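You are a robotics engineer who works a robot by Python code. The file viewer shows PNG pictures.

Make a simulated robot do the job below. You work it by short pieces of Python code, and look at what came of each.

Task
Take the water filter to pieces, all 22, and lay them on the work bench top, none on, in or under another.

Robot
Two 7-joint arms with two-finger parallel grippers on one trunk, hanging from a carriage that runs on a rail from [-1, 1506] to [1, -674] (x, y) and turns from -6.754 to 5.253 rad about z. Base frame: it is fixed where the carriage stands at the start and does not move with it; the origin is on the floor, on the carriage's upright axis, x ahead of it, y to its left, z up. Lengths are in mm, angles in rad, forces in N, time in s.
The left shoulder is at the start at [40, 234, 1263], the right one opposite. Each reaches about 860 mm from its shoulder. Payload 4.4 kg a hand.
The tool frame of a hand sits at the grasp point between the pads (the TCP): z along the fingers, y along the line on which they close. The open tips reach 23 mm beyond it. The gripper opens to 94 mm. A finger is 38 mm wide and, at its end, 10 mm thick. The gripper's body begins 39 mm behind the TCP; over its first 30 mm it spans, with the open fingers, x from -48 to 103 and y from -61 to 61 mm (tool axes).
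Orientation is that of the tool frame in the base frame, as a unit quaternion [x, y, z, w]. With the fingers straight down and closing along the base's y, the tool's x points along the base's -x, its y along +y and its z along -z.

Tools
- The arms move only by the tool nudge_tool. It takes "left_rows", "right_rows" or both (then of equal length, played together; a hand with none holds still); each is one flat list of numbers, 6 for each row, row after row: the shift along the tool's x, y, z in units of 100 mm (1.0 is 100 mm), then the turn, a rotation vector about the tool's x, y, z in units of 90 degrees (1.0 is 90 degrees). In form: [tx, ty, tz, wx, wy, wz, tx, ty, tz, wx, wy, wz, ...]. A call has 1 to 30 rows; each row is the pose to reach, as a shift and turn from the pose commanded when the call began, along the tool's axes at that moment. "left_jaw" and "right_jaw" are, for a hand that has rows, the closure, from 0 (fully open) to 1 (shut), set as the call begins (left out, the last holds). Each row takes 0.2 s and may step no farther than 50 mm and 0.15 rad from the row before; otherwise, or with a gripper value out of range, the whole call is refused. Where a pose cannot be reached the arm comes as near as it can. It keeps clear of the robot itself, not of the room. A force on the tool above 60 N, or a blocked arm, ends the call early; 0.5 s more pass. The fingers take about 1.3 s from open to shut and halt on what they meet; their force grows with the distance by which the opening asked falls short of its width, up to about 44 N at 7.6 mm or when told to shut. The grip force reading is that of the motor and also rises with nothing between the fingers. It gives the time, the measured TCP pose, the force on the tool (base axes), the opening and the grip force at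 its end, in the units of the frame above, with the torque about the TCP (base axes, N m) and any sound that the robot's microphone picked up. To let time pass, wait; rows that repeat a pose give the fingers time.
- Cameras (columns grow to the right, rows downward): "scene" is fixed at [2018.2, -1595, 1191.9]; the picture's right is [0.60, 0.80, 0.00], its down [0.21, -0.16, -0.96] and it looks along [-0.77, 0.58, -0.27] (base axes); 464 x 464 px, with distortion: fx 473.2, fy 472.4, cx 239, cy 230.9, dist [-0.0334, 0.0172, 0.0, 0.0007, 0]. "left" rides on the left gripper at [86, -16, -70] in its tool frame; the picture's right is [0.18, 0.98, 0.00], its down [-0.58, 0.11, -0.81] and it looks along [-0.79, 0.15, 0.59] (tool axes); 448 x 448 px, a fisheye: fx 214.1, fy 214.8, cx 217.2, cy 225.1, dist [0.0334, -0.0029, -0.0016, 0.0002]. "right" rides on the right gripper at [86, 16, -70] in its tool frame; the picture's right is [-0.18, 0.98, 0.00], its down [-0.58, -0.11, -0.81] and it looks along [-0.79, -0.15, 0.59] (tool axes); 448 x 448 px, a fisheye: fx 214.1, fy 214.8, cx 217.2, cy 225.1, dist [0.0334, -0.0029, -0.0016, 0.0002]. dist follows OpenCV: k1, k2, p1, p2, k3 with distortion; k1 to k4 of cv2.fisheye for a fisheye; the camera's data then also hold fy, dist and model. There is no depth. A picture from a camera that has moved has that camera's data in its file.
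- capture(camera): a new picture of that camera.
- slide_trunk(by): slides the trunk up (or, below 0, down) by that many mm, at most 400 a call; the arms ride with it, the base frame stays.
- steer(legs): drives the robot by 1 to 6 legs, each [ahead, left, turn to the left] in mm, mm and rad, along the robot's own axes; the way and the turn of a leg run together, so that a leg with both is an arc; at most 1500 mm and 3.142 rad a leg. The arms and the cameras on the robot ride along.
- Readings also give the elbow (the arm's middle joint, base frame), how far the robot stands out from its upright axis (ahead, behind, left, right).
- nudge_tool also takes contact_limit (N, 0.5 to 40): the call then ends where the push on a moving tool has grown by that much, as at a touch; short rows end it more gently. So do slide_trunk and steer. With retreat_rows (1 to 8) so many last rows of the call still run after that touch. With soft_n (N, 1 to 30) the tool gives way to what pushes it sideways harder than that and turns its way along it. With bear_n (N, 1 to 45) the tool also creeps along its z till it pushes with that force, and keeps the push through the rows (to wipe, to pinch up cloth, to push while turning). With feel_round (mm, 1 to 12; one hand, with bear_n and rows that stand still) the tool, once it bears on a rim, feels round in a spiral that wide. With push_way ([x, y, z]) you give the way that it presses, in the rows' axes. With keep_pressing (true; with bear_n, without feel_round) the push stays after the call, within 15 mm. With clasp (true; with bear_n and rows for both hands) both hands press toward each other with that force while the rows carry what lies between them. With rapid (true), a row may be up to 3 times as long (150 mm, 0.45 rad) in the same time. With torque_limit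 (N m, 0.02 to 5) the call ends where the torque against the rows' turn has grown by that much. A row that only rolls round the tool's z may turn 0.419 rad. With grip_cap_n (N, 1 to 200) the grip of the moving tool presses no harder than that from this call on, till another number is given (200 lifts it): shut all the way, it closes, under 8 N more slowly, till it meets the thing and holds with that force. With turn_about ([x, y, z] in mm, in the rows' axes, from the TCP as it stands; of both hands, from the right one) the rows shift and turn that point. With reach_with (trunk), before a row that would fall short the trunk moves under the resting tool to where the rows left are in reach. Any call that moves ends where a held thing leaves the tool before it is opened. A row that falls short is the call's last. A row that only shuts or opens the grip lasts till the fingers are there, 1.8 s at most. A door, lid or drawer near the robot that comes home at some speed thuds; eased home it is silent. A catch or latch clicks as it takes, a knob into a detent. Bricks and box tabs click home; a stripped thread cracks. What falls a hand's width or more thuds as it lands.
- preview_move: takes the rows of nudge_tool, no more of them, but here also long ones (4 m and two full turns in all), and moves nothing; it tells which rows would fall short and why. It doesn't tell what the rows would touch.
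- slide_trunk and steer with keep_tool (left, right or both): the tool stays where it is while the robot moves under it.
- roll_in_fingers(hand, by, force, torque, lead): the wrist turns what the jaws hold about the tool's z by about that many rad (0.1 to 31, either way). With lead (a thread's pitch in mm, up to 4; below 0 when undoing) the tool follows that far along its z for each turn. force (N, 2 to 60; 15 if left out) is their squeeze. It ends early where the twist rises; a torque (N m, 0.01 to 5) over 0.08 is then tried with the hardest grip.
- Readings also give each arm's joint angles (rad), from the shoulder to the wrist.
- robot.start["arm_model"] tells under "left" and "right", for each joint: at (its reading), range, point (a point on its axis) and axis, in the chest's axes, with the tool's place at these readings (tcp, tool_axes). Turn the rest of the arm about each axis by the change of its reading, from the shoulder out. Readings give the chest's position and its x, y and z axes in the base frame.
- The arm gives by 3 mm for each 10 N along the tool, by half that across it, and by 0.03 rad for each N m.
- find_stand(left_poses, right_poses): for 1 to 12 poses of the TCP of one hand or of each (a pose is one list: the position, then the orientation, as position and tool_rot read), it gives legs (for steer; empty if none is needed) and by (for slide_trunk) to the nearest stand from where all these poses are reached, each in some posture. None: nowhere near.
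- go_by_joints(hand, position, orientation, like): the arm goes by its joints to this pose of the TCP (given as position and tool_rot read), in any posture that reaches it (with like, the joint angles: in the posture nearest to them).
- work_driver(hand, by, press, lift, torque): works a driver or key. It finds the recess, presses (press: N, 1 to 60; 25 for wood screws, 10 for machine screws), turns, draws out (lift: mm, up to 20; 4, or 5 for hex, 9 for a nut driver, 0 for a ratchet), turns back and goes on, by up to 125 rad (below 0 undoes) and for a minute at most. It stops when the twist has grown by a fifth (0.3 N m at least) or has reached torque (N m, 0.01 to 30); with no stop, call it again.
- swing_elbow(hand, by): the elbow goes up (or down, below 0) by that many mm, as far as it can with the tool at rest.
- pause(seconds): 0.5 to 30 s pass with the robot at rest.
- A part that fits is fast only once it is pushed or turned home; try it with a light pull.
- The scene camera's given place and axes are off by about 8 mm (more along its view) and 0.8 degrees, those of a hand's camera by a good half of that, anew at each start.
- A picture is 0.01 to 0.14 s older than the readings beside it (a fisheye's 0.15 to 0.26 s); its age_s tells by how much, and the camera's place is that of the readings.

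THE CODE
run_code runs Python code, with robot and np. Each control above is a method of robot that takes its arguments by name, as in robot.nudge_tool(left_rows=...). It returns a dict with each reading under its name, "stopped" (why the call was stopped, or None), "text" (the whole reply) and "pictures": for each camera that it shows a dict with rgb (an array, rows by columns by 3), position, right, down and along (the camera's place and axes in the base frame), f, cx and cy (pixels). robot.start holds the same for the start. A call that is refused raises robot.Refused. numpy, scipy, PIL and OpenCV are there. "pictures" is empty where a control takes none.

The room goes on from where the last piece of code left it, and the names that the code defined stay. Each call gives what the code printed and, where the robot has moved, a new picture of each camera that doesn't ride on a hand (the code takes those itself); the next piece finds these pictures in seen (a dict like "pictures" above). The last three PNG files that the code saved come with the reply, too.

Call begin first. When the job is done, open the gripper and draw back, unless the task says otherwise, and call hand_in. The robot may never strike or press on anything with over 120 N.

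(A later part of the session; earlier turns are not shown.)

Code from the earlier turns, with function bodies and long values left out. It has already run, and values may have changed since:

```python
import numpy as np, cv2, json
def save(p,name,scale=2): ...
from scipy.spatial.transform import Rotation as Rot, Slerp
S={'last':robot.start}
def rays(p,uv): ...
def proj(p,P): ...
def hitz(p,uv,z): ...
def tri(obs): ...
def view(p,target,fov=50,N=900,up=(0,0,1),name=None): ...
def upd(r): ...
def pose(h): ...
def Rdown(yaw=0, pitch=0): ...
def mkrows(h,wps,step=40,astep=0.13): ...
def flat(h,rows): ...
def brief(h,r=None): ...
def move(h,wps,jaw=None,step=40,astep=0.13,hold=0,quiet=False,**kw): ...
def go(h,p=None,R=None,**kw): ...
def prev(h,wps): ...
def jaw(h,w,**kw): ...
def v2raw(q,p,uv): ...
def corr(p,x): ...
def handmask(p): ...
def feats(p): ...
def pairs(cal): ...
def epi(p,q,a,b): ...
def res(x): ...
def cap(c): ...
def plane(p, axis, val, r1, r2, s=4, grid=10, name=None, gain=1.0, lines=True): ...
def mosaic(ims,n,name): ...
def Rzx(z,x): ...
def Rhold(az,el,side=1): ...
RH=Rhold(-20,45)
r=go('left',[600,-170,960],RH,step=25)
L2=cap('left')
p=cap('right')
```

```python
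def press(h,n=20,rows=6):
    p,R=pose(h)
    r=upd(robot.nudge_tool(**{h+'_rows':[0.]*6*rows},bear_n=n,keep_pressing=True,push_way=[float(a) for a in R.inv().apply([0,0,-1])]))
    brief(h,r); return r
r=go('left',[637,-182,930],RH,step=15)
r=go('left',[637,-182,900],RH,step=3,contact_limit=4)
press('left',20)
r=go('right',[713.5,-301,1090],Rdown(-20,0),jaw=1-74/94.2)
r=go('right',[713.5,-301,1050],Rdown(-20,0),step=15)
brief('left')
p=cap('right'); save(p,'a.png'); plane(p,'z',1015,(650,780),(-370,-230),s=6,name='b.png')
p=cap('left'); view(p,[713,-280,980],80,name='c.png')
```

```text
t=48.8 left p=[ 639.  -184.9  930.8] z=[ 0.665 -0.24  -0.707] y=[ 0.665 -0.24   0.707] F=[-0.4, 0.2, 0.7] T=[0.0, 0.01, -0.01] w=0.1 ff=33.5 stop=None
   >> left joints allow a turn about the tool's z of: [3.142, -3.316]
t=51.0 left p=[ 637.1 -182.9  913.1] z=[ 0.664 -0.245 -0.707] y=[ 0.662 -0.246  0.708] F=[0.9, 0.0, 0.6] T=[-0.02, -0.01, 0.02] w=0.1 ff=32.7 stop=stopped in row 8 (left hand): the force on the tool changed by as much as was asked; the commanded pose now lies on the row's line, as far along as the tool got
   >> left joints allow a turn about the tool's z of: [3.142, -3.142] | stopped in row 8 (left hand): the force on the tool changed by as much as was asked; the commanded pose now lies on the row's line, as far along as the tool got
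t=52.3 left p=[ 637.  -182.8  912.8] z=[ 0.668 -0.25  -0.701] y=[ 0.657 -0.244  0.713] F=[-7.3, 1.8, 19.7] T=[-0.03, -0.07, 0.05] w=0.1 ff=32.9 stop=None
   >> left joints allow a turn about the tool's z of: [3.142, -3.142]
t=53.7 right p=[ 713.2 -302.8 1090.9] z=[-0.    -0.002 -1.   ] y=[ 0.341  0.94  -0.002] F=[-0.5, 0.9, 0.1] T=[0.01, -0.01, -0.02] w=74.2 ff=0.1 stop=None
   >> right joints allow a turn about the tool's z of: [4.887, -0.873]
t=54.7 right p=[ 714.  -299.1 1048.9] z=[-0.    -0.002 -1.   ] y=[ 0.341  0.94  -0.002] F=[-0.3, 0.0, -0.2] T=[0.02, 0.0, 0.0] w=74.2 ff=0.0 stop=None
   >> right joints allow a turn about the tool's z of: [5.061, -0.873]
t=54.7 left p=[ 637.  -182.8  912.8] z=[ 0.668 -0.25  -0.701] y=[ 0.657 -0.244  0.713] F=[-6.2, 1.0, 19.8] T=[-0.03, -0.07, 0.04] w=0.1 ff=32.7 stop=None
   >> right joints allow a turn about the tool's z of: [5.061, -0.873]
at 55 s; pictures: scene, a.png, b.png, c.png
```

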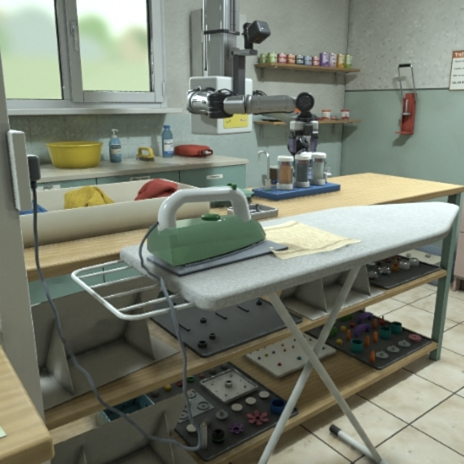

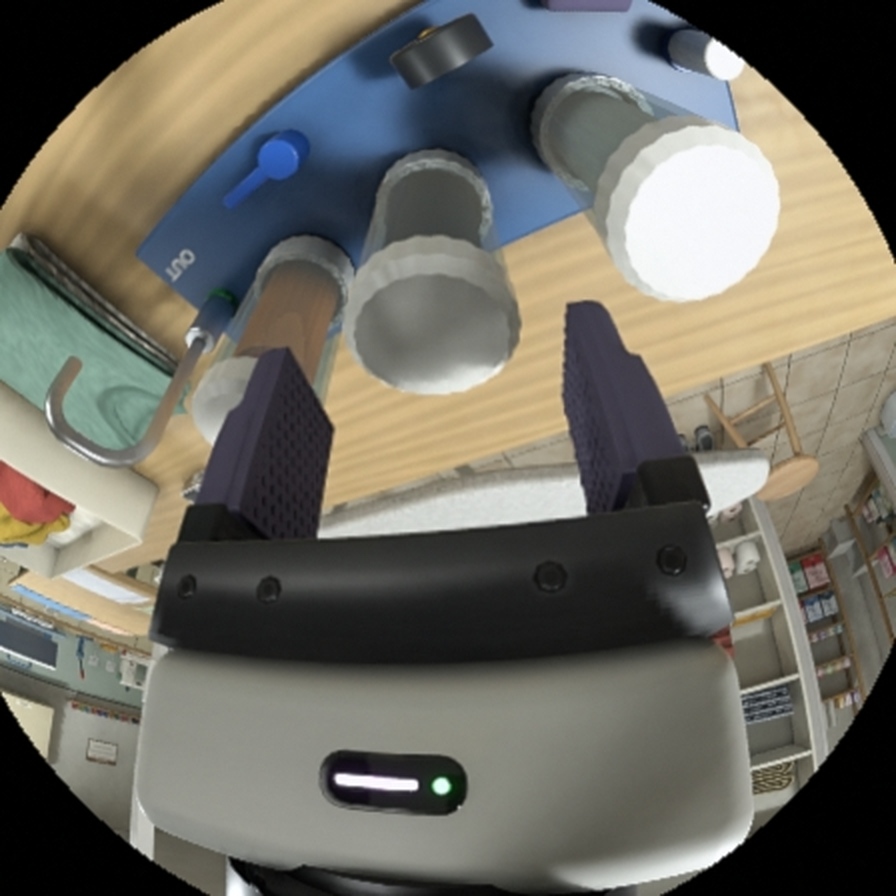

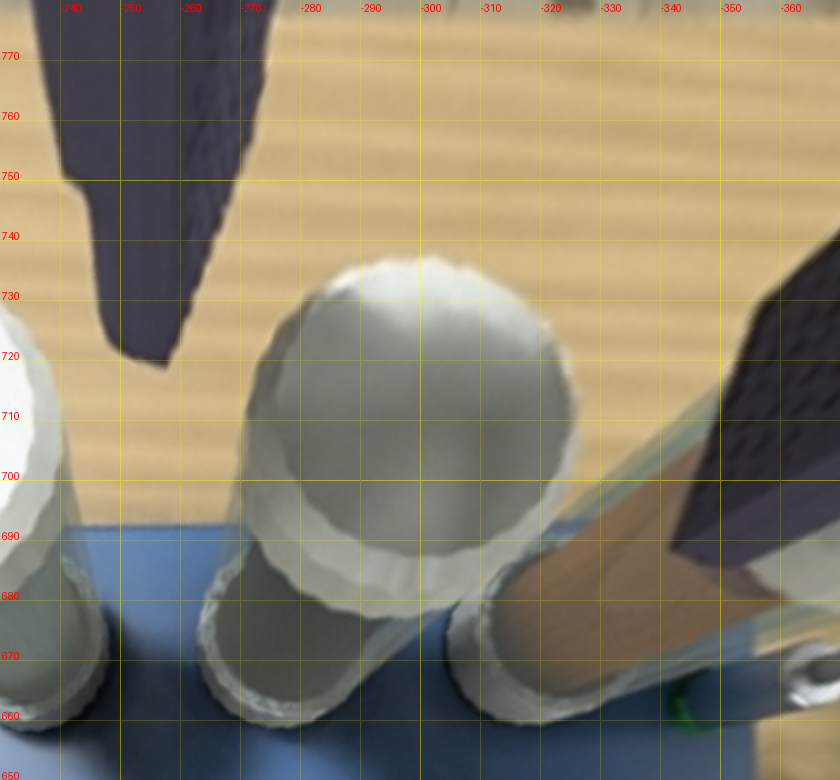

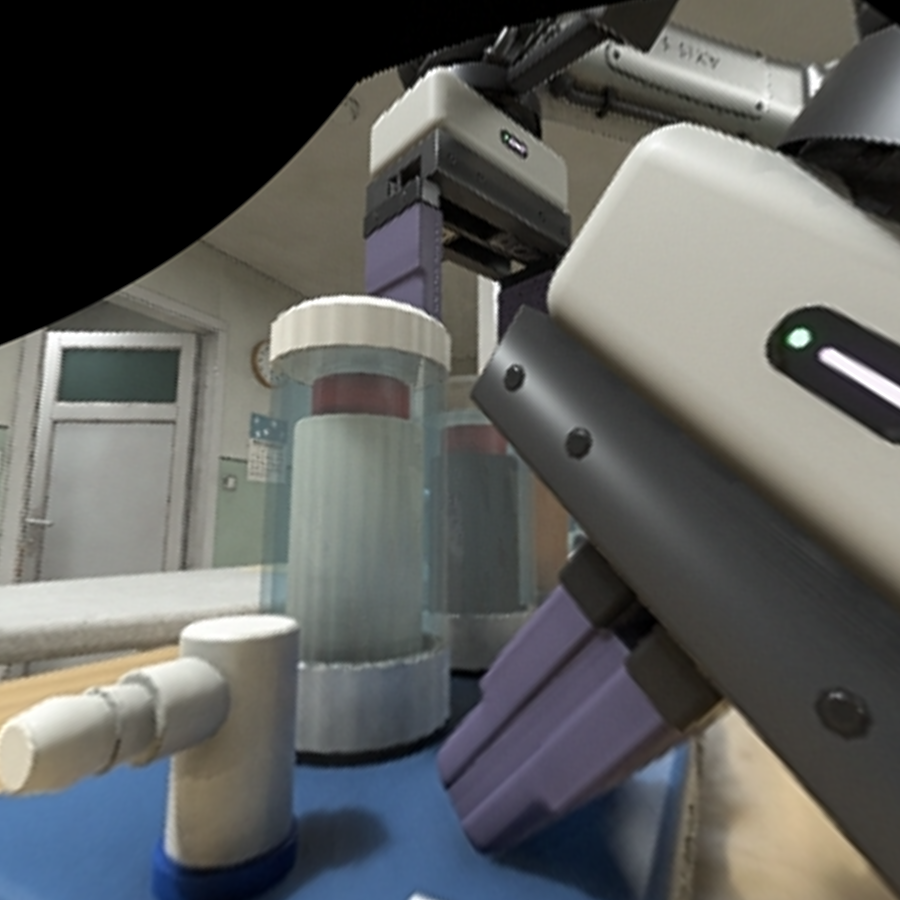

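```python
def fine(h,P,R,n=2,tol=0.7,**kw):
    for i in range(n):
        p,R0=pose(h)
        if np.linalg.norm(p-P)<tol and (R0.inv()*R).magnitude()<0.006: break
        go(h,P,R,quiet=True,hold=1,**kw)
    brief(h)
r=go('right',[712.5,-301,1022],Rdown(-30,0),step=6,contact_limit=5)
fine('right',np.array([712.5,-301,1022]),Rdown(-30,0))
r=jaw('right',0,grip_cap_n=25)
upd(robot.pause(seconds=0.5)); brief('right')
a=cap('left'); a2=cap('right')
def twist(h,ang,per=0.1,dz=0,**kw):
    # ang>0: counter-clockwise seen from above (tool pointing down)
    n=max(1,int(np.ceil(abs(ang)/per))); rows=[]
    for i in range(1,n+1): rows+=[0,0,-dz*i/n/100,0,0,-ang*i/n/(np.pi/2)]
    r=upd(robot.nudge_tool(**{h+'_rows':rows},**kw)); brief(h,r); return r
r=twist('right',0.3,per=0.05,torque_limit=0.8)
brief('left')
b=cap('left'); b2=cap('right')
mosaic([view(a,[713,-301,950],45,N=700)['rgb'],view(b,[713,-301,950],45,N=700)['rgb'],view(a2,[713,-301,950],60,N=700)['rgb'],view(b2,[713,-301,950],60,N=700)['rgb']],2,'a.png')
```

```text
t=56.3 right p=[ 712.1 -302.2 1022.5] z=[ 0.007  0.002 -1.   ] y=[0.499 0.867 0.005] F=[0.4, 0.3, -0.7] T=[0.05, -0.02, 0.02] w=74.2 ff=0.1 stop=None
   >> right joints allow a turn about the tool's z of: [4.887, -1.047]
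t=57.6 right p=[ 712.2 -300.8 1021.6] z=[ 0.001 -0.004 -1.   ] y=[ 0.507  0.862 -0.003] F=[0.1, -0.2, -0.2] T=[0.0, -0.03, 0.01] w=74.2 ff=0.1 stop=None
   >> right joints allow a turn about the tool's z of: [4.887, -1.047]
t=59.2 right p=[ 713.1 -300.3 1021.6] z=[ 0.003 -0.003 -1.   ] y=[ 0.507  0.862 -0.001] F=[0.4, 1.9, 0.0] T=[0.0, 0.04, -0.02] w=57.1 ff=25.9 stop=None
   >> right joints allow a turn about the tool's z of: [4.887, -1.047]
t=59.7 right p=[ 713.1 -300.3 1021.6] z=[ 0.003 -0.003 -1.   ] y=[ 0.507  0.862 -0.001] F=[0.3, 2.4, -0.1] T=[-0.07, 0.0, -0.03] w=57.1 ff=25.7 stop=None
t=60.6 right p=[ 712.9 -300.2 1021.7] z=[ 0.004 -0.001 -1.   ] y=[0.473 0.881 0.001] F=[0.5, 1.3, -0.5] T=[-0.02, -0.07, 0.55] w=56.7 ff=24.9 stop=stopped in row 3 (right hand): the torque grew by the amount asked; the commanded pose is now the measured one
   >> right joints allow a turn about the tool's z of: [4.887, -1.047] | stopped in row 3 (right hand): the torque grew by the amount asked; the commanded pose is now the measured one
t=60.6 left p=[ 637.1 -182.8  912.8] z=[ 0.668 -0.252 -0.7  ] y=[ 0.656 -0.244  0.714] F=[-6.3, 0.5, 18.9] T=[0.0, -0.09, -0.01] w=0.1 ff=32.5 stop=stopped in row 3 (right hand): the torque grew by the amount asked; the commanded pose is now the measured one
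   >> right joints allow a turn about the tool's z of: [4.887, -1.047] | stopped in row 3 (right hand): the torque grew by the amount asked; the commanded pose is now the measured one
at 61 s; pictures: scene, a.png
```

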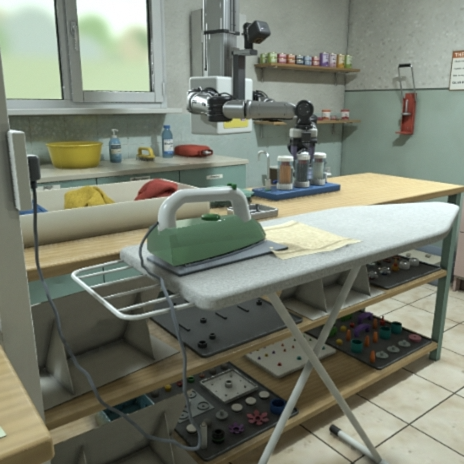

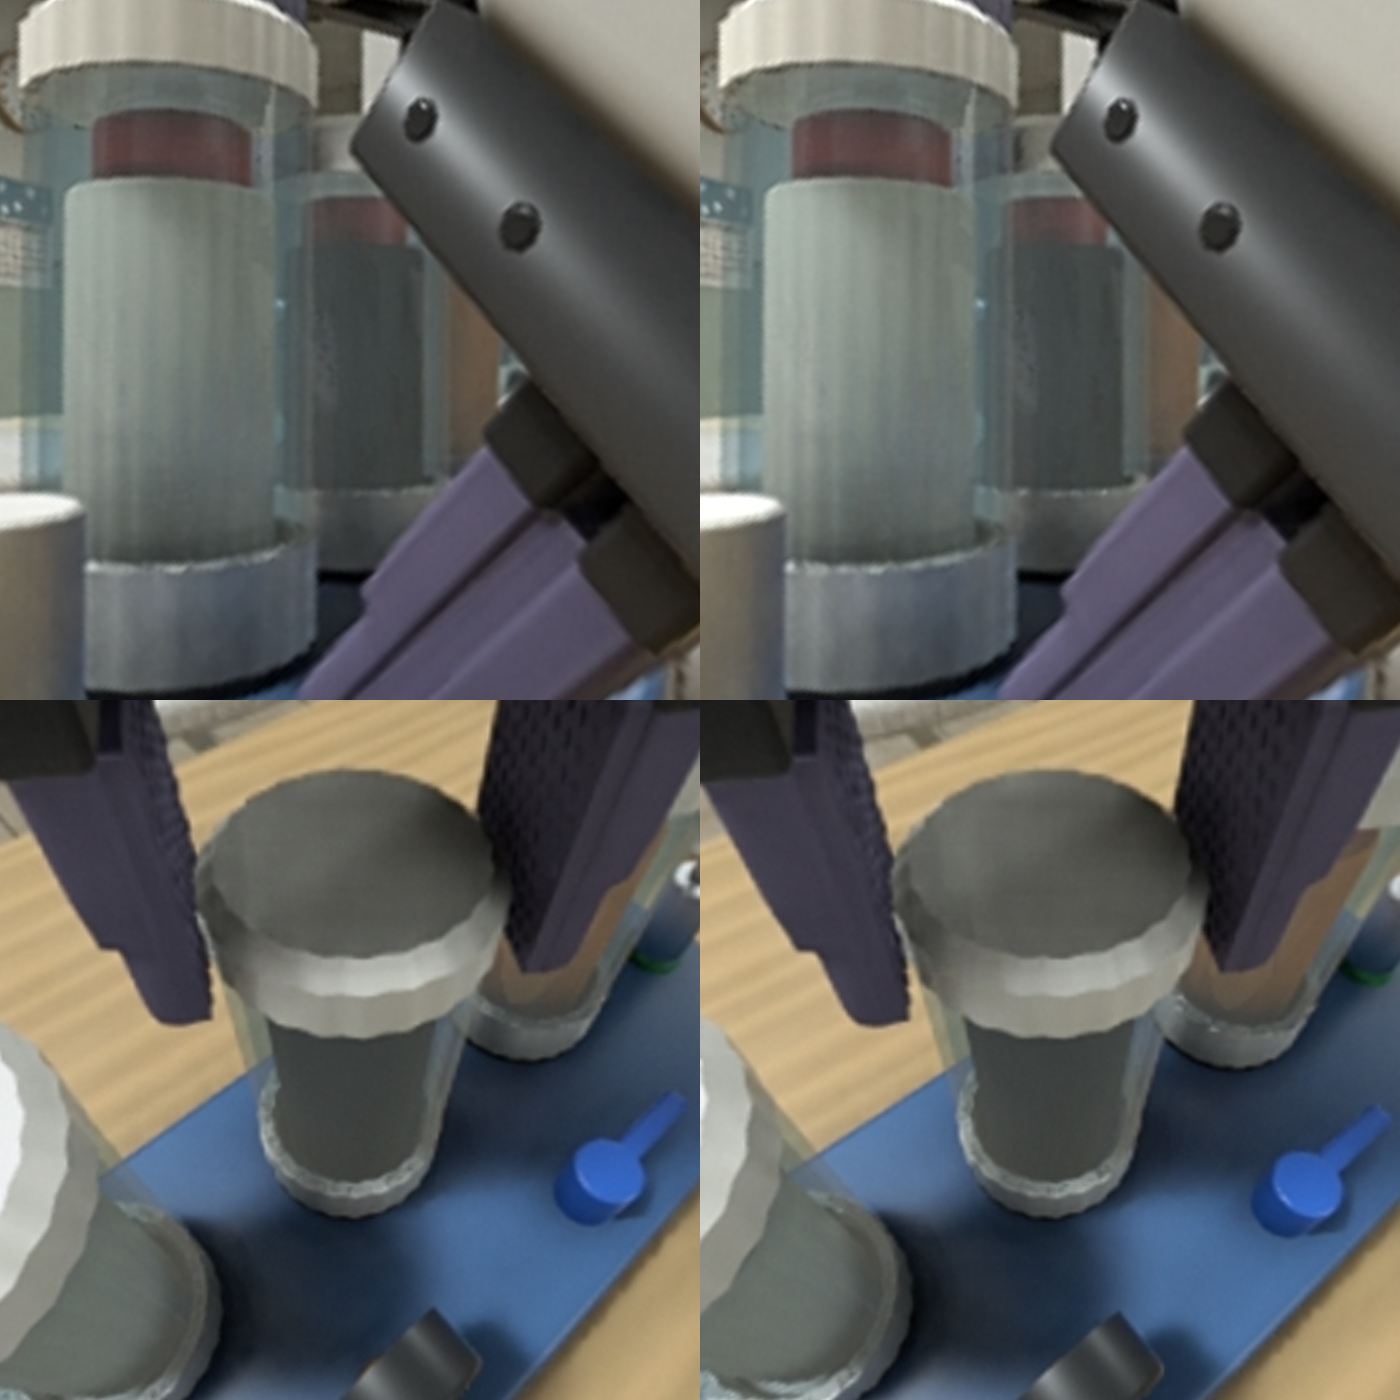

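```python
r=twist('right',0.016,per=0.02)
upd(robot.pause(seconds=0.5)); brief('right')
def lift(h,dz,per=1.0,**kw):
    n=max(1,int(np.ceil(abs(dz)/per))); p,R=pose(h); d=R.inv().apply([0,0,dz])/100; rows=[]
    for i in range(1,n+1): rows+=list(d*i/n)+[0,0,0]
    r=upd(robot.nudge_tool(**{h+'_rows':[float(x) for x in rows]},**kw)); brief(h,r); return r
for i in range(3):
    r=lift('right',1.0)
    if r['right_force'][2]<-9: break
brief('left')
```

```text
t=61.1 right p=[ 712.9 -300.2 1021.7] z=[ 0.004 -0.001 -1.   ] y=[0.473 0.881 0.001] F=[1.1, 2.5, 0.4] T=[-0.07, 0.13, 0.31] w=56.7 ff=25.6 stop=None
   >> right joints allow a turn about the tool's z of: [4.887, -1.047]
t=61.6 right p=[ 712.9 -300.2 1021.7] z=[ 0.002 -0.    -1.   ] y=[0.471 0.882 0.   ] F=[1.1, 2.9, 0.2] T=[0.08, 0.05, 0.31] w=56.7 ff=25.4 stop=None
t=62.0 right p=[ 712.9 -300.2 1021.7] z=[ 0.002 -0.    -1.   ] y=[0.471 0.882 0.   ] F=[2.5, 3.4, -0.5] T=[-0.05, -0.06, 0.2] w=56.7 ff=25.3 stop=None
   >> right joints allow a turn about the tool's z of: [4.887, -1.047]
t=62.4 right p=[ 712.9 -300.2 1021.7] z=[ 0.002 -0.    -1.   ] y=[0.471 0.882 0.   ] F=[2.5, 2.6, -1.2] T=[-0.05, -0.06, 0.25] w=56.7 ff=25.3 stop=None
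   >> right joints allow a turn about the tool's z of: [4.887, -1.047]
t=62.9 right p=[ 712.9 -300.2 1021.7] z=[ 0.002 -0.    -1.   ] y=[0.471 0.882 0.   ] F=[3.1, 2.0, -3.8] T=[0.03, -0.07, 0.21] w=56.7 ff=25.3 stop=None
   >> right joints allow a turn about the tool's z of: [4.887, -1.047]
t=62.9 left p=[ 637.1 -182.8  912.8] z=[ 0.668 -0.252 -0.7  ] y=[ 0.656 -0.244  0.714] F=[-6.4, 0.2, 18.4] T=[-0.02, -0.08, 0.05] w=0.1 ff=32.9 stop=None
   >> right joints allow a turn about the tool's z of: [4.887, -1.047]
at 63 s; pictures: scene
```

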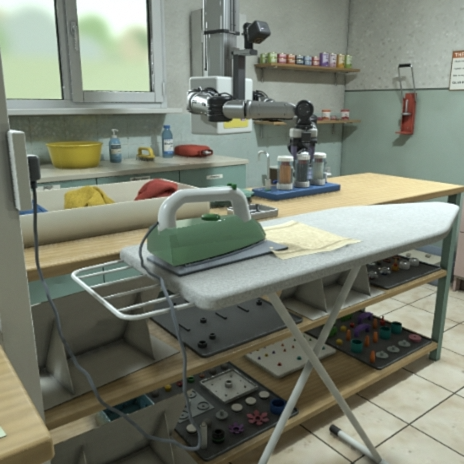

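```python
def brief(h,r=None):
    r=r or S['last']
    p,R=np.array(r[h+'_position']),Rot.from_quat(r[h+'_tool_rot'])
    M=R.as_matrix()
    yaw=np.degrees(np.arctan2(-M[0,1],M[1,1]))
    print(f"t={r['time_s']} {h} p={p} z={np.round(M[:,2],3)} yaw={yaw:.1f} F={r[h+'_force']} T={r[h+'_torque']} w={r[h+'_width']} ff={r[h+'_finger_force']}"+(f" STOP={r['stopped'][:110]}" if r['stopped'] else ''))
    ex=[l for l in r['text'].split('\n') if l.strip() and not l.startswith(('time_s','left_','right_','trunk travel','robot x','stands out','chest ','right joints allow','left joints allow')) and l!=r['stopped']]
    if ex: print('   >>',' | '.join(ex))
n=0
for i in range(5):
    r=lift('right',1.0); n+=1
    if r['right_force'][2]<-10 or r['right_position'][2]>1025: break
brief('left'); print(n)
```

```text
t=63.2 right p=[ 712.9 -300.2 1021.7] z=[ 0.002 -0.    -1.   ] yaw=-28.1 F=[4.0, 2.4, -3.6] T=[0.03, 0.0, 0.2] w=56.7 ff=25.6
t=63.6 right p=[ 712.9 -300.2 1021.7] z=[ 0.002 -0.    -1.   ] yaw=-28.1 F=[4.5, 2.6, -7.5] T=[0.01, -0.03, 0.22] w=56.7 ff=24.5
t=64.0 right p=[ 712.9 -300.2 1021.7] z=[ 0.002 -0.    -1.   ] yaw=-28.1 F=[6.3, 3.9, -9.8] T=[0.07, -0.13, 0.21] w=56.7 ff=24.8
t=64.4 right p=[ 712.9 -300.2 1021.7] z=[ 0.002 -0.    -1.   ] yaw=-28.1 F=[6.3, 4.1, -11.6] T=[0.01, -0.1, 0.24] w=56.7 ff=25.3
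t=64.4 left p=[ 637.1 -182.8  912.8] z=[ 0.668 -0.252 -0.7  ] yaw=-110.4 F=[-4.9, -1.9, 19.5] T=[-0.04, -0.09, 0.01] w=0.1 ff=33.2
4
at 64 s; pictures: scene
```

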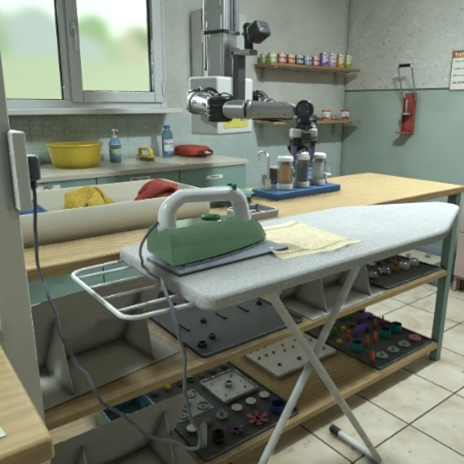

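```python
r=lift('right',-6.5)
r=jaw('right',0,grip_cap_n=40)
a=cap('right')
for i in range(10):
    r=twist('right',0.02,per=0.02)
    if abs(r['right_torque'][2])>1.3: break
brief('left')
b=cap('right')
mosaic([plane(x,'z',890,(600,780),(-420,-180),s=3.3) for x in (a,b)],2,'a.png')
```

```text
t=65.9 right p=[ 712.9 -300.2 1021.7] z=[ 0.002 -0.    -1.   ] yaw=-28.2 F=[2.0, 2.1, 0.3] T=[-0.02, 0.16, 0.24] w=56.7 ff=25.6
t=66.6 right p=[ 712.9 -300.2 1021.7] z=[ 0.002 -0.    -1.   ] yaw=-28.2 F=[-0.1, 1.5, -0.6] T=[0.1, 0.19, 0.07] w=56.5 ff=42.9
t=67.1 right p=[ 712.9 -300.2 1021.7] z=[ 0.004 -0.001 -1.   ] yaw=-28.2 F=[0.3, 2.8, 0.0] T=[0.08, 0.0, -0.41] w=56.5 ff=43.7
t=67.5 right p=[ 712.9 -300.2 1021.7] z=[ 0.004 -0.001 -1.   ] yaw=-28.0 F=[-1.2, 3.0, 0.3] T=[0.12, -0.33, -0.85] w=56.5 ff=43.1
t=67.9 right p=[ 712.9 -300.3 1021.7] z=[ 0.004 -0.001 -1.   ] yaw=-26.9 F=[0.5, 1.9, 0.4] T=[-0.12, 0.34, -0.81] w=56.5 ff=42.9
t=68.4 right p=[ 712.9 -300.3 1021.7] z=[ 0.005 -0.003 -1.   ] yaw=-25.8 F=[-1.3, 2.5, 0.5] T=[0.1, -0.24, -0.79] w=56.5 ff=43.3
t=68.7 right p=[ 712.8 -300.3 1021.7] z=[ 0.004 -0.001 -1.   ] yaw=-24.7 F=[-0.6, 3.9, -0.6] T=[-0.04, -0.05, -0.79] w=56.5 ff=43.1
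t=69.2 right p=[ 712.8 -300.3 1021.7] z=[ 0.004 -0.003 -1.   ] yaw=-22.7 F=[-0.3, 2.2, -0.2] T=[0.08, -0.07, -0.75] w=56.5 ff=43.3
t=69.6 right p=[ 712.8 -300.4 1021.7] z=[ 0.006 -0.003 -1.   ] yaw=-22.1 F=[0.2, 3.3, -0.1] T=[-0.13, 0.07, -0.73] w=56.5 ff=43.3
t=70.0 right p=[ 712.8 -300.4 1021.7] z=[ 0.006 -0.001 -1.   ] yaw=-20.7 F=[-0.7, 0.7, 0.0] T=[0.05, 0.29, -0.66] w=56.5 ff=43.1
t=70.5 right p=[ 712.8 -300.4 1021.7] z=[ 0.004 -0.003 -1.   ] yaw=-19.3 F=[-2.8, 0.8, 0.0] T=[-0.03, -0.2, -0.68] w=56.5 ff=43.0
t=70.9 right p=[ 712.8 -300.4 1021.7] z=[ 0.002 -0.002 -1.   ] yaw=-18.4 F=[-3.0, 0.0, 0.2] T=[0.08, 0.13, -0.64] w=56.5 ff=42.9
t=70.9 left p=[ 637.1 -182.8  912.8] z=[ 0.668 -0.252 -0.7  ] yaw=-110.4 F=[-4.8, 1.7, 18.8] T=[-0.02, -0.04, 0.01] w=0.1 ff=32.9
at 71 s; pictures: scene, a.png
```

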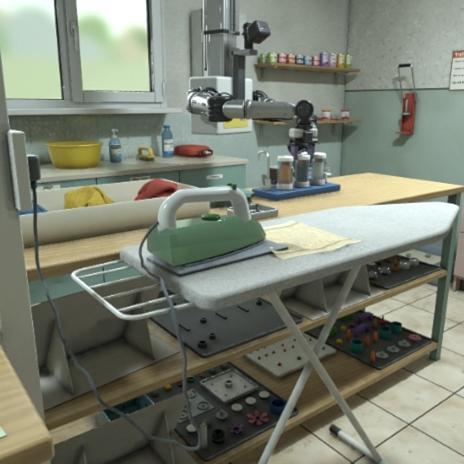

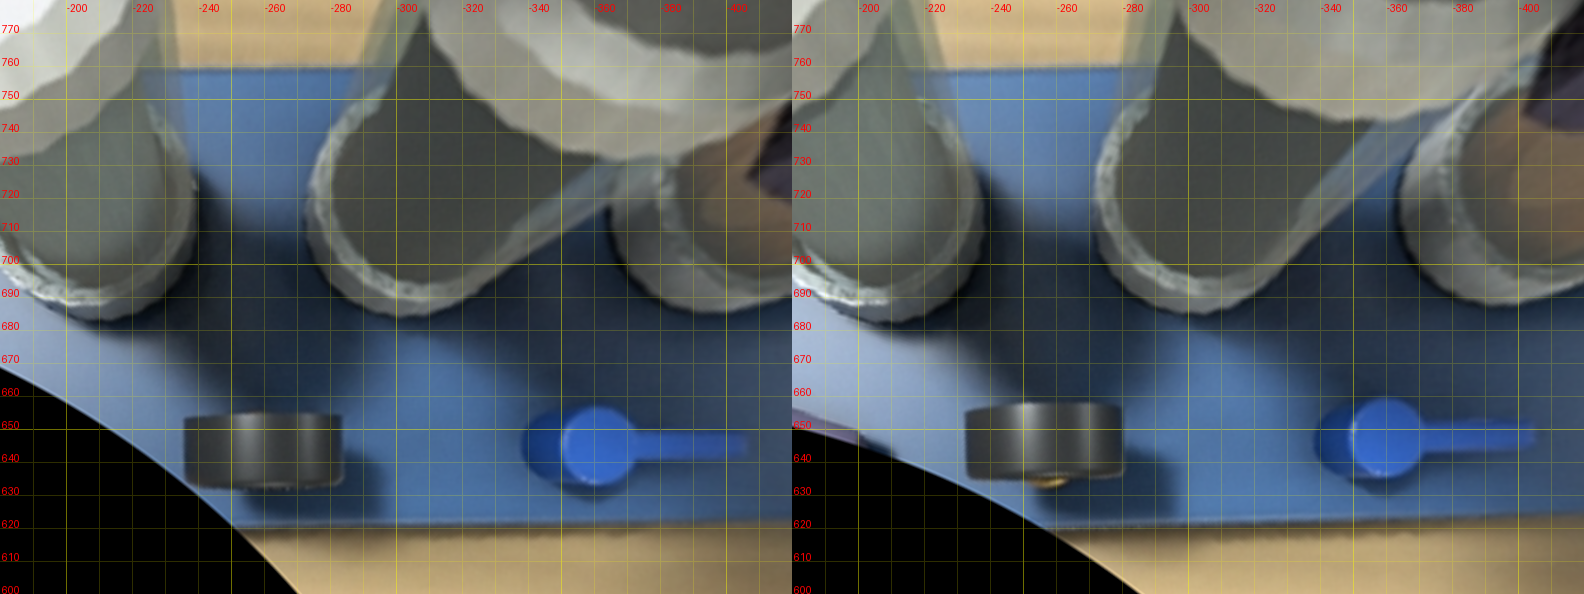

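```python
for i in range(6):
    r=twist('right',0.12,per=0.06,dz=0.05)
    if abs(r['right_torque'][2])>1.3 or r['stopped']: break
brief('left')
b=cap('left'); b2=cap('right')
mosaic([view(b,[713,-301,950],45,N=700)['rgb'],view(b2,[713,-301,950],60,N=700)['rgb']],2,'a.png')
print(r['text'])
```

```text
t=71.7 right p=[ 712.8 -300.6 1021.8] z=[ 0.004 -0.    -1.   ] yaw=-11.1 F=[-0.8, 0.2, -0.5] T=[-0.05, 0.34, -0.47] w=56.5 ff=43.3
t=72.5 right p=[ 712.8 -300.7 1021.8] z=[ 0.002  0.002 -1.   ] yaw=-3.9 F=[-2.2, 0.1, -0.1] T=[-0.13, 0.04, -0.31] w=56.5 ff=42.6
t=73.2 right p=[ 714.5 -300.1 1021.8] z=[ 0.002  0.002 -1.   ] yaw=3.4 F=[-2.0, 0.4, 0.4] T=[-0.23, -0.3, -0.18] w=56.5 ff=43.2
t=74.0 right p=[ 714.5 -300.2 1021.8] z=[ 0.002  0.002 -1.   ] yaw=10.4 F=[-0.1, -1.9, 0.0] T=[0.33, 0.14, 0.03] w=56.5 ff=43.3
t=74.7 right p=[ 714.6 -300.4 1021.9] z=[ 0.  0. -1.] yaw=17.1 F=[-1.1, -2.0, 0.2] T=[0.3, 0.28, 0.06] w=56.5 ff=42.8
t=75.9 right p=[ 714.6 -300.5 1021.9] z=[ 0.002  0.    -1.   ] yaw=24.0 F=[-1.1, 0.4, -3.2] T=[-0.22, -0.46, 0.0] w=56.5 ff=43.4
t=75.9 left p=[ 637.1 -182.8  912.8] z=[ 0.668 -0.252 -0.7  ] yaw=-110.4 F=[-4.8, 0.0, 20.3] T=[-0.02, -0.11, 0.01] w=0.1 ff=33.2
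time_s: 75.9
left_position: [637.1, -182.8, 912.8]
left_tool_rot: [0.758, 0.526, 0.22, 0.319]
left_force: [-4.8, 0.0, 20.3]
left_still pressing with: 20
left_torque: [-0.02, -0.11, 0.01]
left_width: 0.1
left_finger_force: 33.2
left_joint angles: [1.29, -0.103, -1.731, 1.131, 0.719, -0.757, -0.6]
left_elbow: [326.8, 105.9, 1107.4]
right_position: [714.6, -300.5, 1021.9]
right_tool_rot: [-0.208, 0.978, 0.0, 0.001]
right_force: [-1.1, 0.4, -3.2]
right_torque: [-0.22, -0.46, 0.0]
right_width: 56.5
right_finger_force: 43.4
right_joint angles: [1.466, 0.723, -1.473, 1.21, -1.655, 1.569, -2.779]
right_elbow: [459.7, -506.1, 1186.0]
right joints allow a turn about the tool's z of: [5.76, -0.175]
trunk travel left (down, up): [-352.0, 418.0]
robot x, y, heading: [2.9, -168.9, 0.302]
stands out: [695.0, 94.0, 297.0, 530.0]
chest position: [0.3, -170.8, 1215.5]
chest axes: [[0.9557, 0.2944, 0.0002], [-0.2944, 0.9557, 0.0], [-0.0002, -0.0001, 1.0]]
at 76 s; pictures: scene, a.png
```

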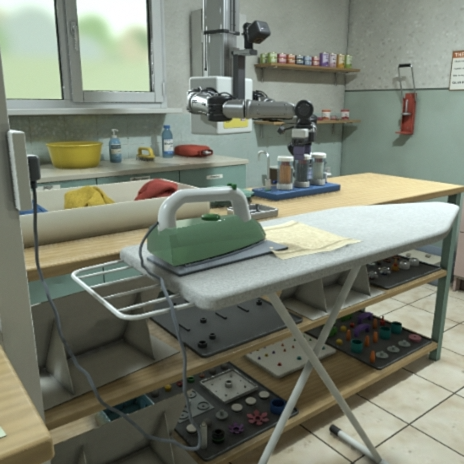

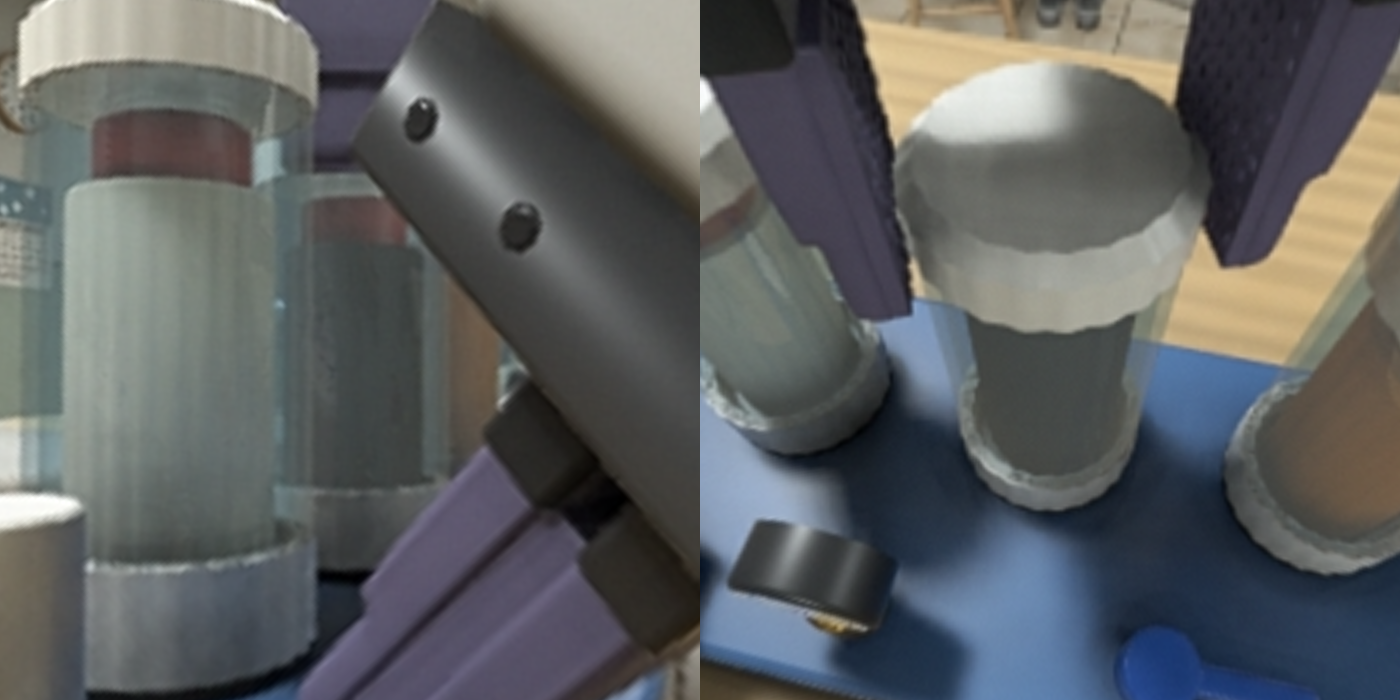

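```python
r=jaw('right',70)
r=go('right',[713.5,-300.5,1022],Rdown(-40,0),hold=1)
a=cap('left')
r=upd(robot.roll_in_fingers(hand='right',by=-6.28,force=20,lead=-3)); brief('right'); brief('left')
b=cap('left'); b2=cap('right')
mosaic([view(a,[713,-301,950],45,N=700)['rgb'],view(b,[713,-301,950],45,N=700)['rgb'],view(b2,[713,-301,950],60,N=700)['rgb']],3,'a.png')
```

```text
t=77.4 right p=[ 713.8 -300.9 1022.2] z=[ 0.002  0.    -1.   ] yaw=24.0 F=[-1.0, -0.3, -0.3] T=[0.01, 0.0, 0.03] w=69.9 ff=0.0
t=79.5 right p=[ 713.3 -301.2 1021.9] z=[ 0.005 -0.004 -1.   ] yaw=-40.0 F=[-0.9, 0.0, 0.9] T=[0.01, 0.02, 0.01] w=69.9 ff=0.0
t=110.2 right p=[ 713.8 -300.9 1023.2] z=[ 0.017  0.007 -1.   ] yaw=-39.9 F=[-0.2, -0.4, -0.2] T=[0.0, 0.0, 0.02] w=72.3 ff=0.1
   >> fingers rolled: -6.283 | strokes: 3
t=110.2 left p=[ 637.4 -182.8  912.8] z=[ 0.668 -0.252 -0.7  ] yaw=-110.4 F=[-5.9, 1.3, 18.6] T=[-0.01, -0.07, 0.02] w=0.1 ff=33.2
   >> fingers rolled: -6.283 | strokes: 3
at 110 s; pictures: scene
```

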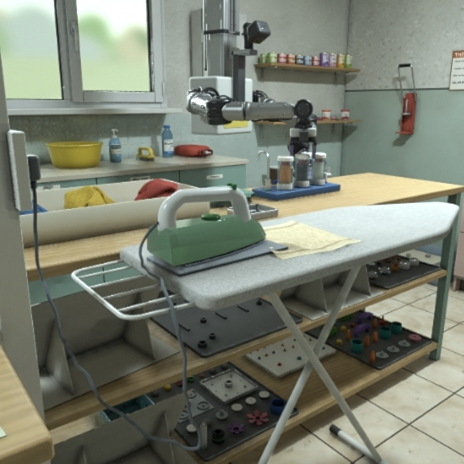

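View /workdir/runs/start0/a.png

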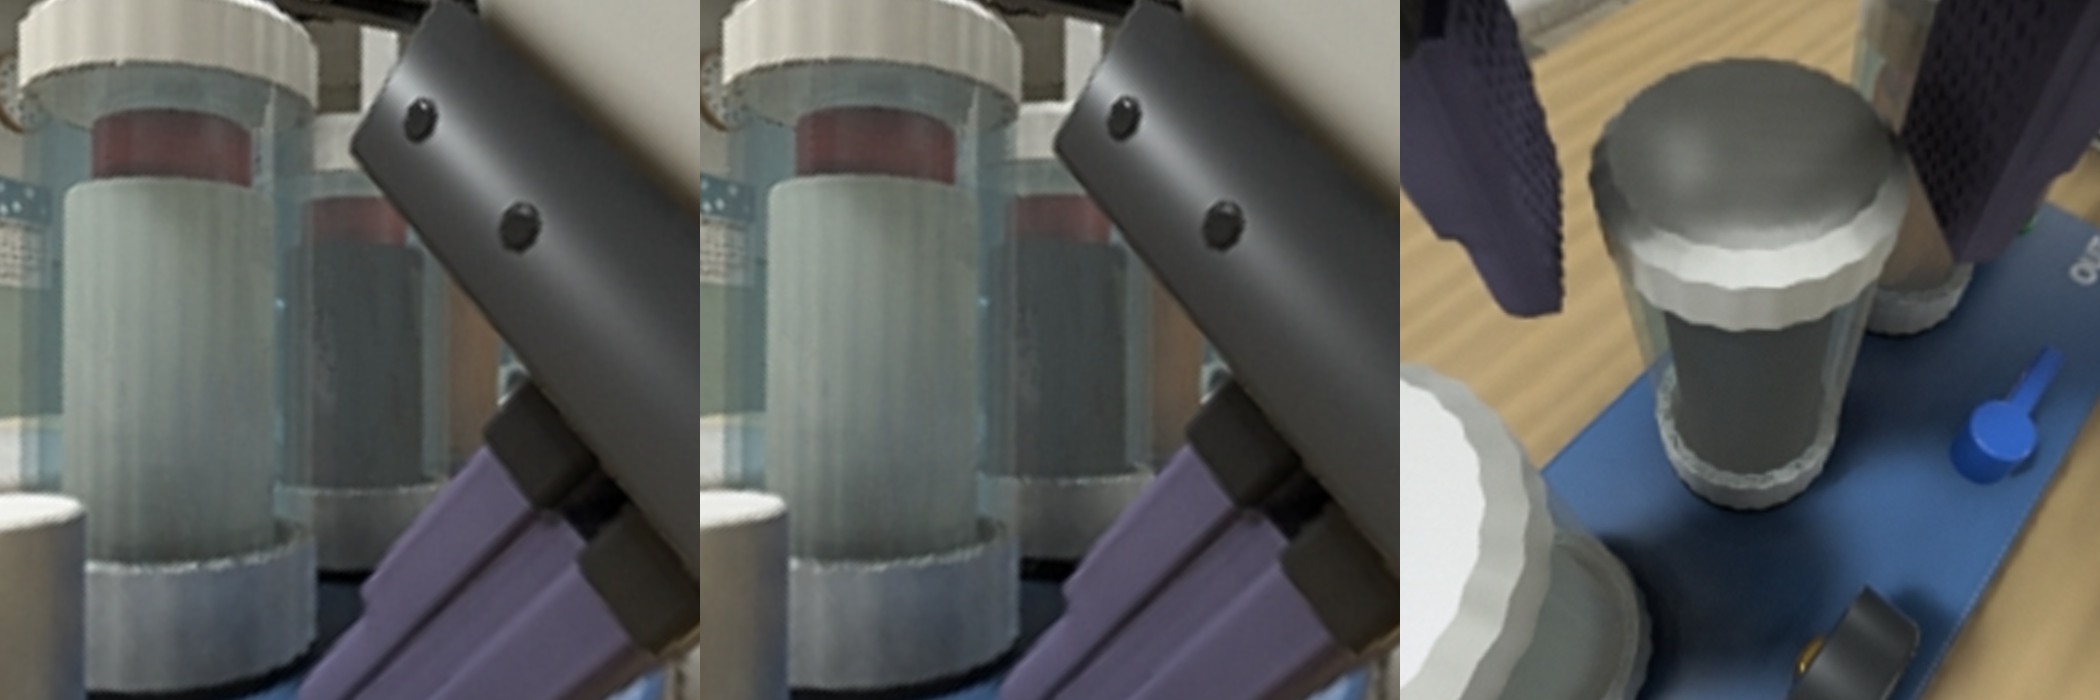

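```python
r=go('right',[713.5,-300.7,1024],Rdown(-20,0),hold=1)
r=upd(robot.roll_in_fingers(hand='right',by=-12.5,force=20,lead=-3)); brief('right'); brief('left')
b=cap('left'); b2=cap('right')
mosaic([view(b,[713,-301,950],45,N=700)['rgb'],view(b2,[713,-301,950],60,N=700)['rgb']],2,'a.png')
```

```text
t=111.3 right p=[ 712.7 -301.5 1024.7] z=[ 0.003  0.006 -1.   ] yaw=-19.8 F=[0.6, -0.2, 0.7] T=[0.01, 0.0, 0.01] w=72.3 ff=0.0
t=166.0 right p=[ 714.3 -301.7 1034.4] z=[-0.009 -0.002 -1.   ] yaw=-23.5 F=[-0.6, 0.1, -1.9] T=[-0.03, 0.0, 0.0] w=57.3 ff=17.0 STOP=it has come off its thread and is still held
   >> fingers rolled: -12.497 | strokes: 5 | stopped: it has come off its thread and is still held
t=166.0 left p=[ 636.6 -182.2  912.7] z=[ 0.671 -0.25  -0.698] yaw=-110.6 F=[-3.3, 1.2, 20.2] T=[-0.03, -0.14, -0.03] w=0.1 ff=32.7 STOP=it has come off its thread and is still held
   >> fingers rolled: -12.497 | strokes: 5 | stopped: it has come off its thread and is still held
at 166 s; pictures: scene, a.png
```

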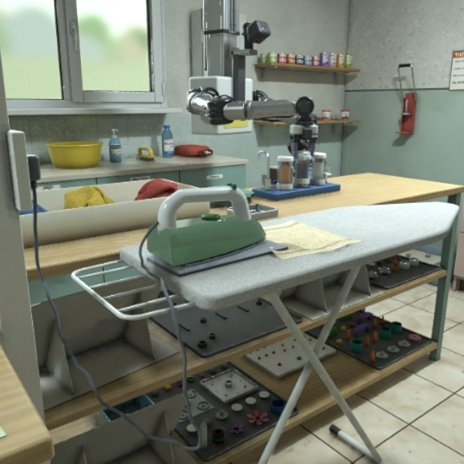

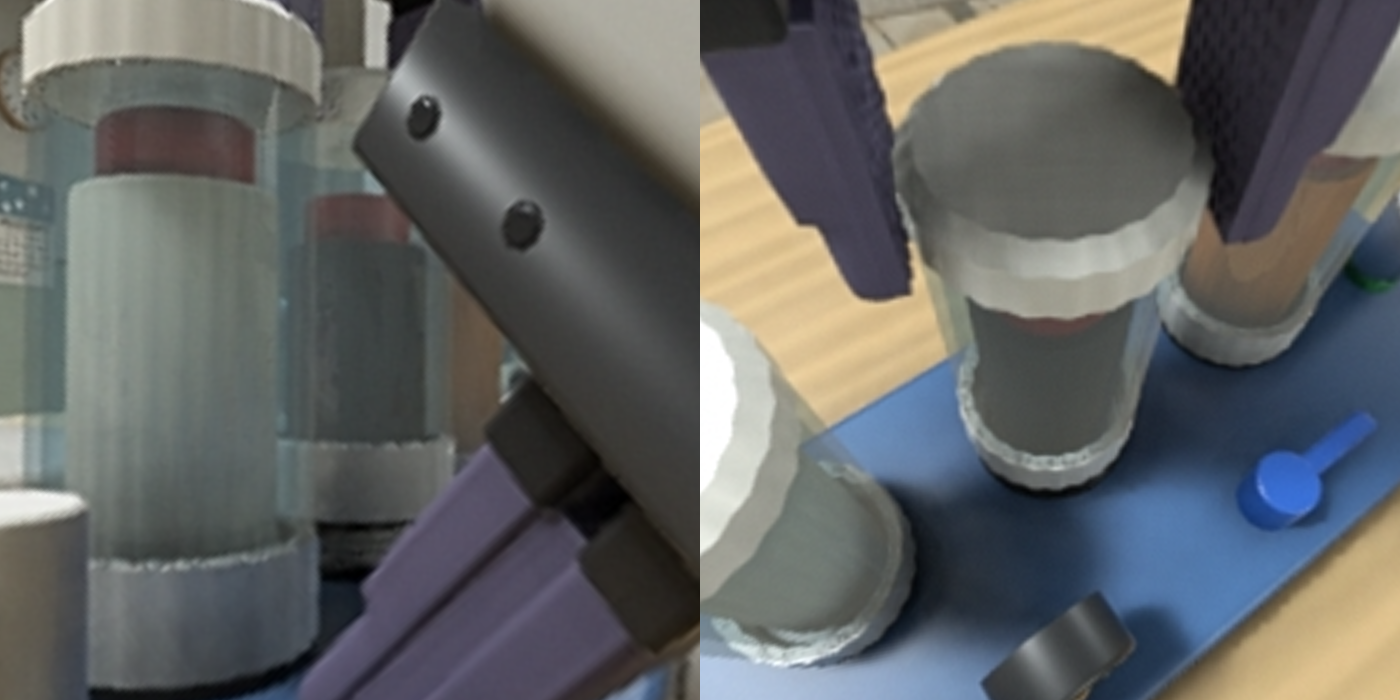

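```python
r=go('right',[713.8,-301,1065],Rdown(-23,0),step=5,contact_limit=6)
a=cap('left')
if not r['stopped']:
    r=go('right',[713.8,-301,1175],Rdown(-23,0),step=10,contact_limit=6)
upd(robot.pause(seconds=0.5)); brief('right')
b=cap('left'); b2=cap('right')
mosaic([view(a,[713,-301,950],45,N=700)['rgb'],view(b,[713,-301,1010],70,N=700)['rgb'],view(b2,[713,-301,980],50,N=700)['rgb'],view(cap('scene'),[713,-301,1020],12,N=700)['rgb']],2,'a.png')
```

```text
t=167.8 right p=[ 712.4 -300.6 1066. ] z=[ 0.001  0.004 -1.   ] yaw=-23.1 F=[0.0, 0.0, -0.9] T=[0.02, 0.0, 0.0] w=56.8 ff=43.0
t=172.7 right p=[ 714.9 -301.2 1175.6] z=[ 0.001 -0.006 -1.   ] yaw=-23.1 F=[0.5, 0.5, -1.0] T=[0.0, -0.02, 0.0] w=56.8 ff=43.1
t=173.2 right p=[ 715.2 -300.7 1175.6] z=[ 0.001 -0.006 -1.   ] yaw=-23.1 F=[-0.1, -0.8, -0.5] T=[-0.01, 0.02, 0.01] w=56.8 ff=42.3
at 173 s; pictures: scene, a.png
```

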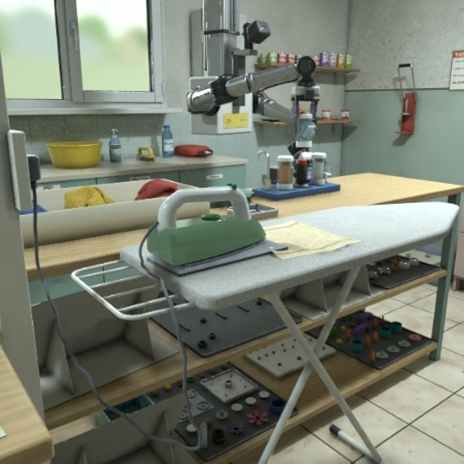

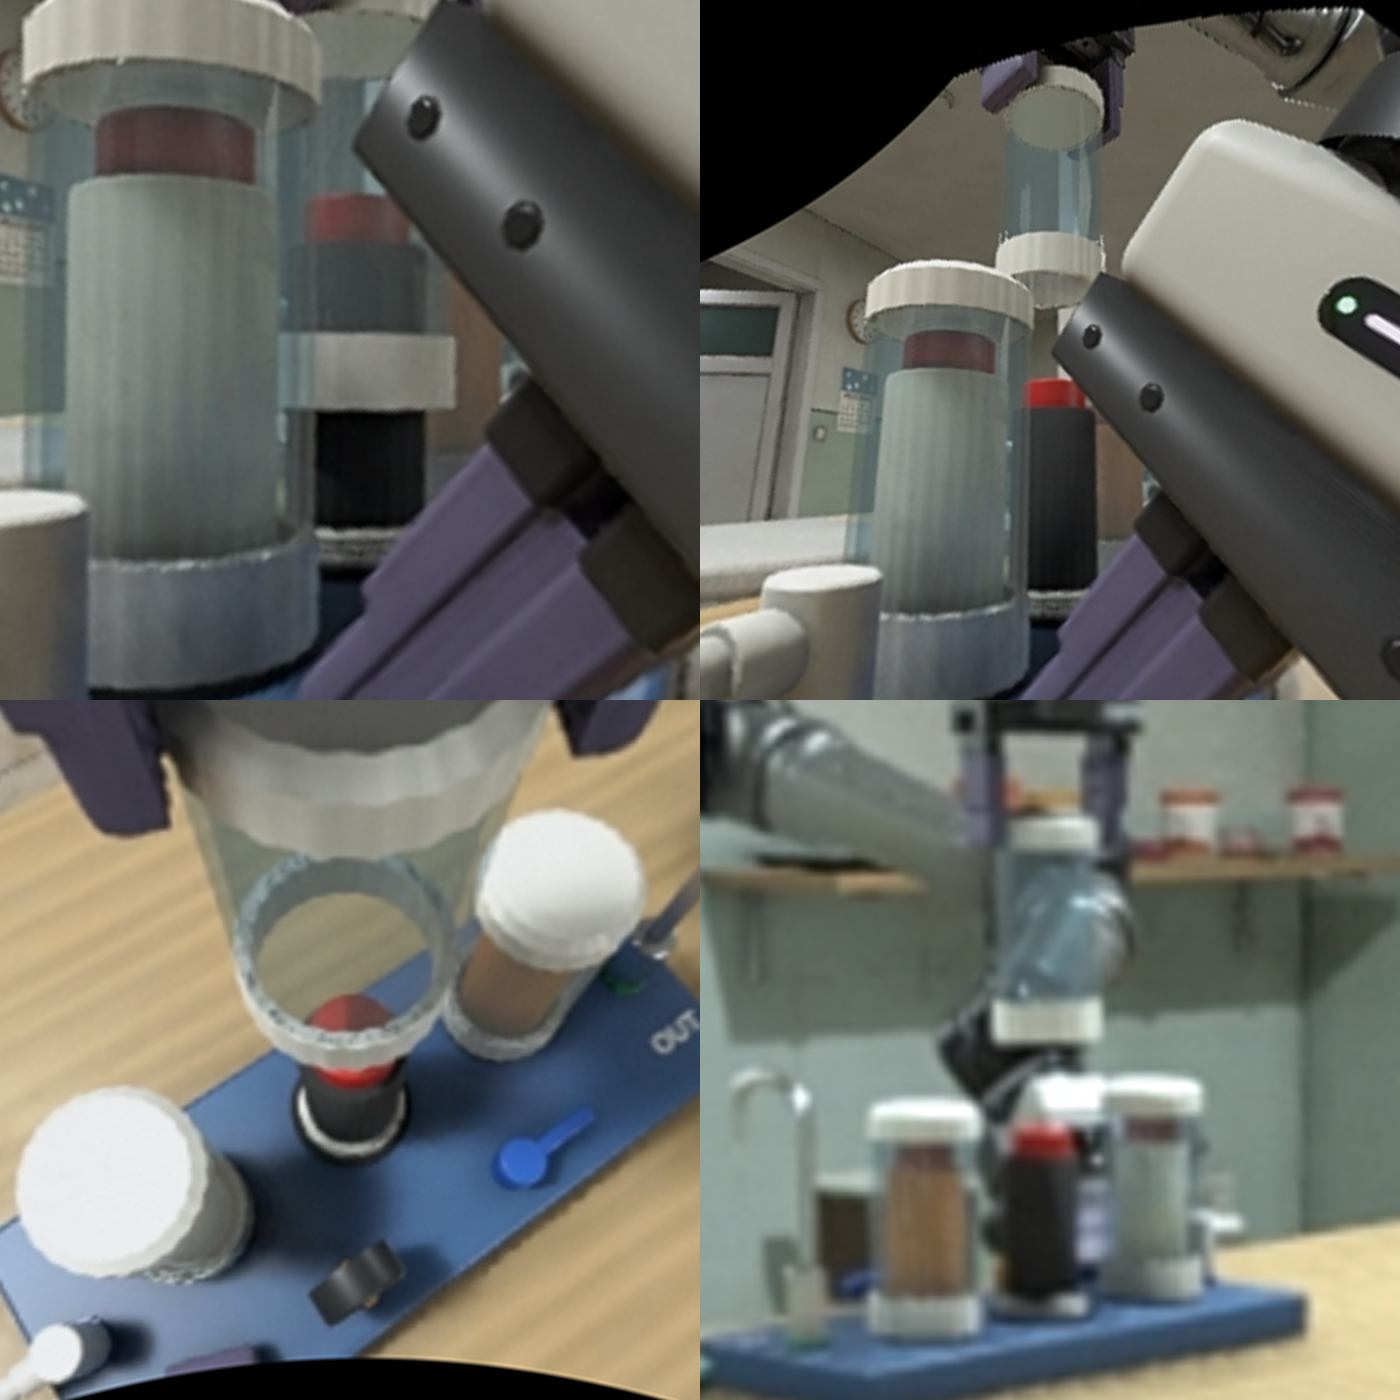

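```python
def stand(y,hd=None):
    x0,y0,h0=S['last']['robot x, y, heading']
    D=y-y0; legs=[]
    if abs(D)>5: legs.append([float(D*np.sin(h0)),float(D*np.cos(h0)),0.])
    if hd is not None and abs(hd-h0)>0.02: legs.append([0.,0.,float(hd-h0)])
    if legs:
        r=upd(robot.steer(legs=legs)); print('stand',r['robot x, y, heading'],r['stopped'],r['right_position'],r['left_position'],r['right_width'])
        return r
def unhold():
    p,R=pose('left')
    move('left',[(p+[0,0,12],None),(p+[-37,12,50],RH),(p+[-137,133,150],RH)],step=25)
unhold()
stand(500)
prev('right',[([750,350,1100],Rdown(0)),([750,350,985],Rdown(0))])
p=cap('right'); plane(p,'z',860,(450,1000),(-100,500),s=1.5,grid=50,name='a.png')
```

```text
t=176.1 left p=[ 499.3  -50.5 1054. ] z=[ 0.661 -0.237 -0.712] yaw=-110.0 F=[-0.5, -1.0, 0.1] T=[-0.01, 0.0, 0.04] w=0.1 ff=33.6
stand [-0.5, 501.5, 0.297] None [714.5, 368.2, 1174.8] [499.2, 617.5, 1053.9] 56.8
every row is in reach
at 180 s; pictures: scene, a.png
```

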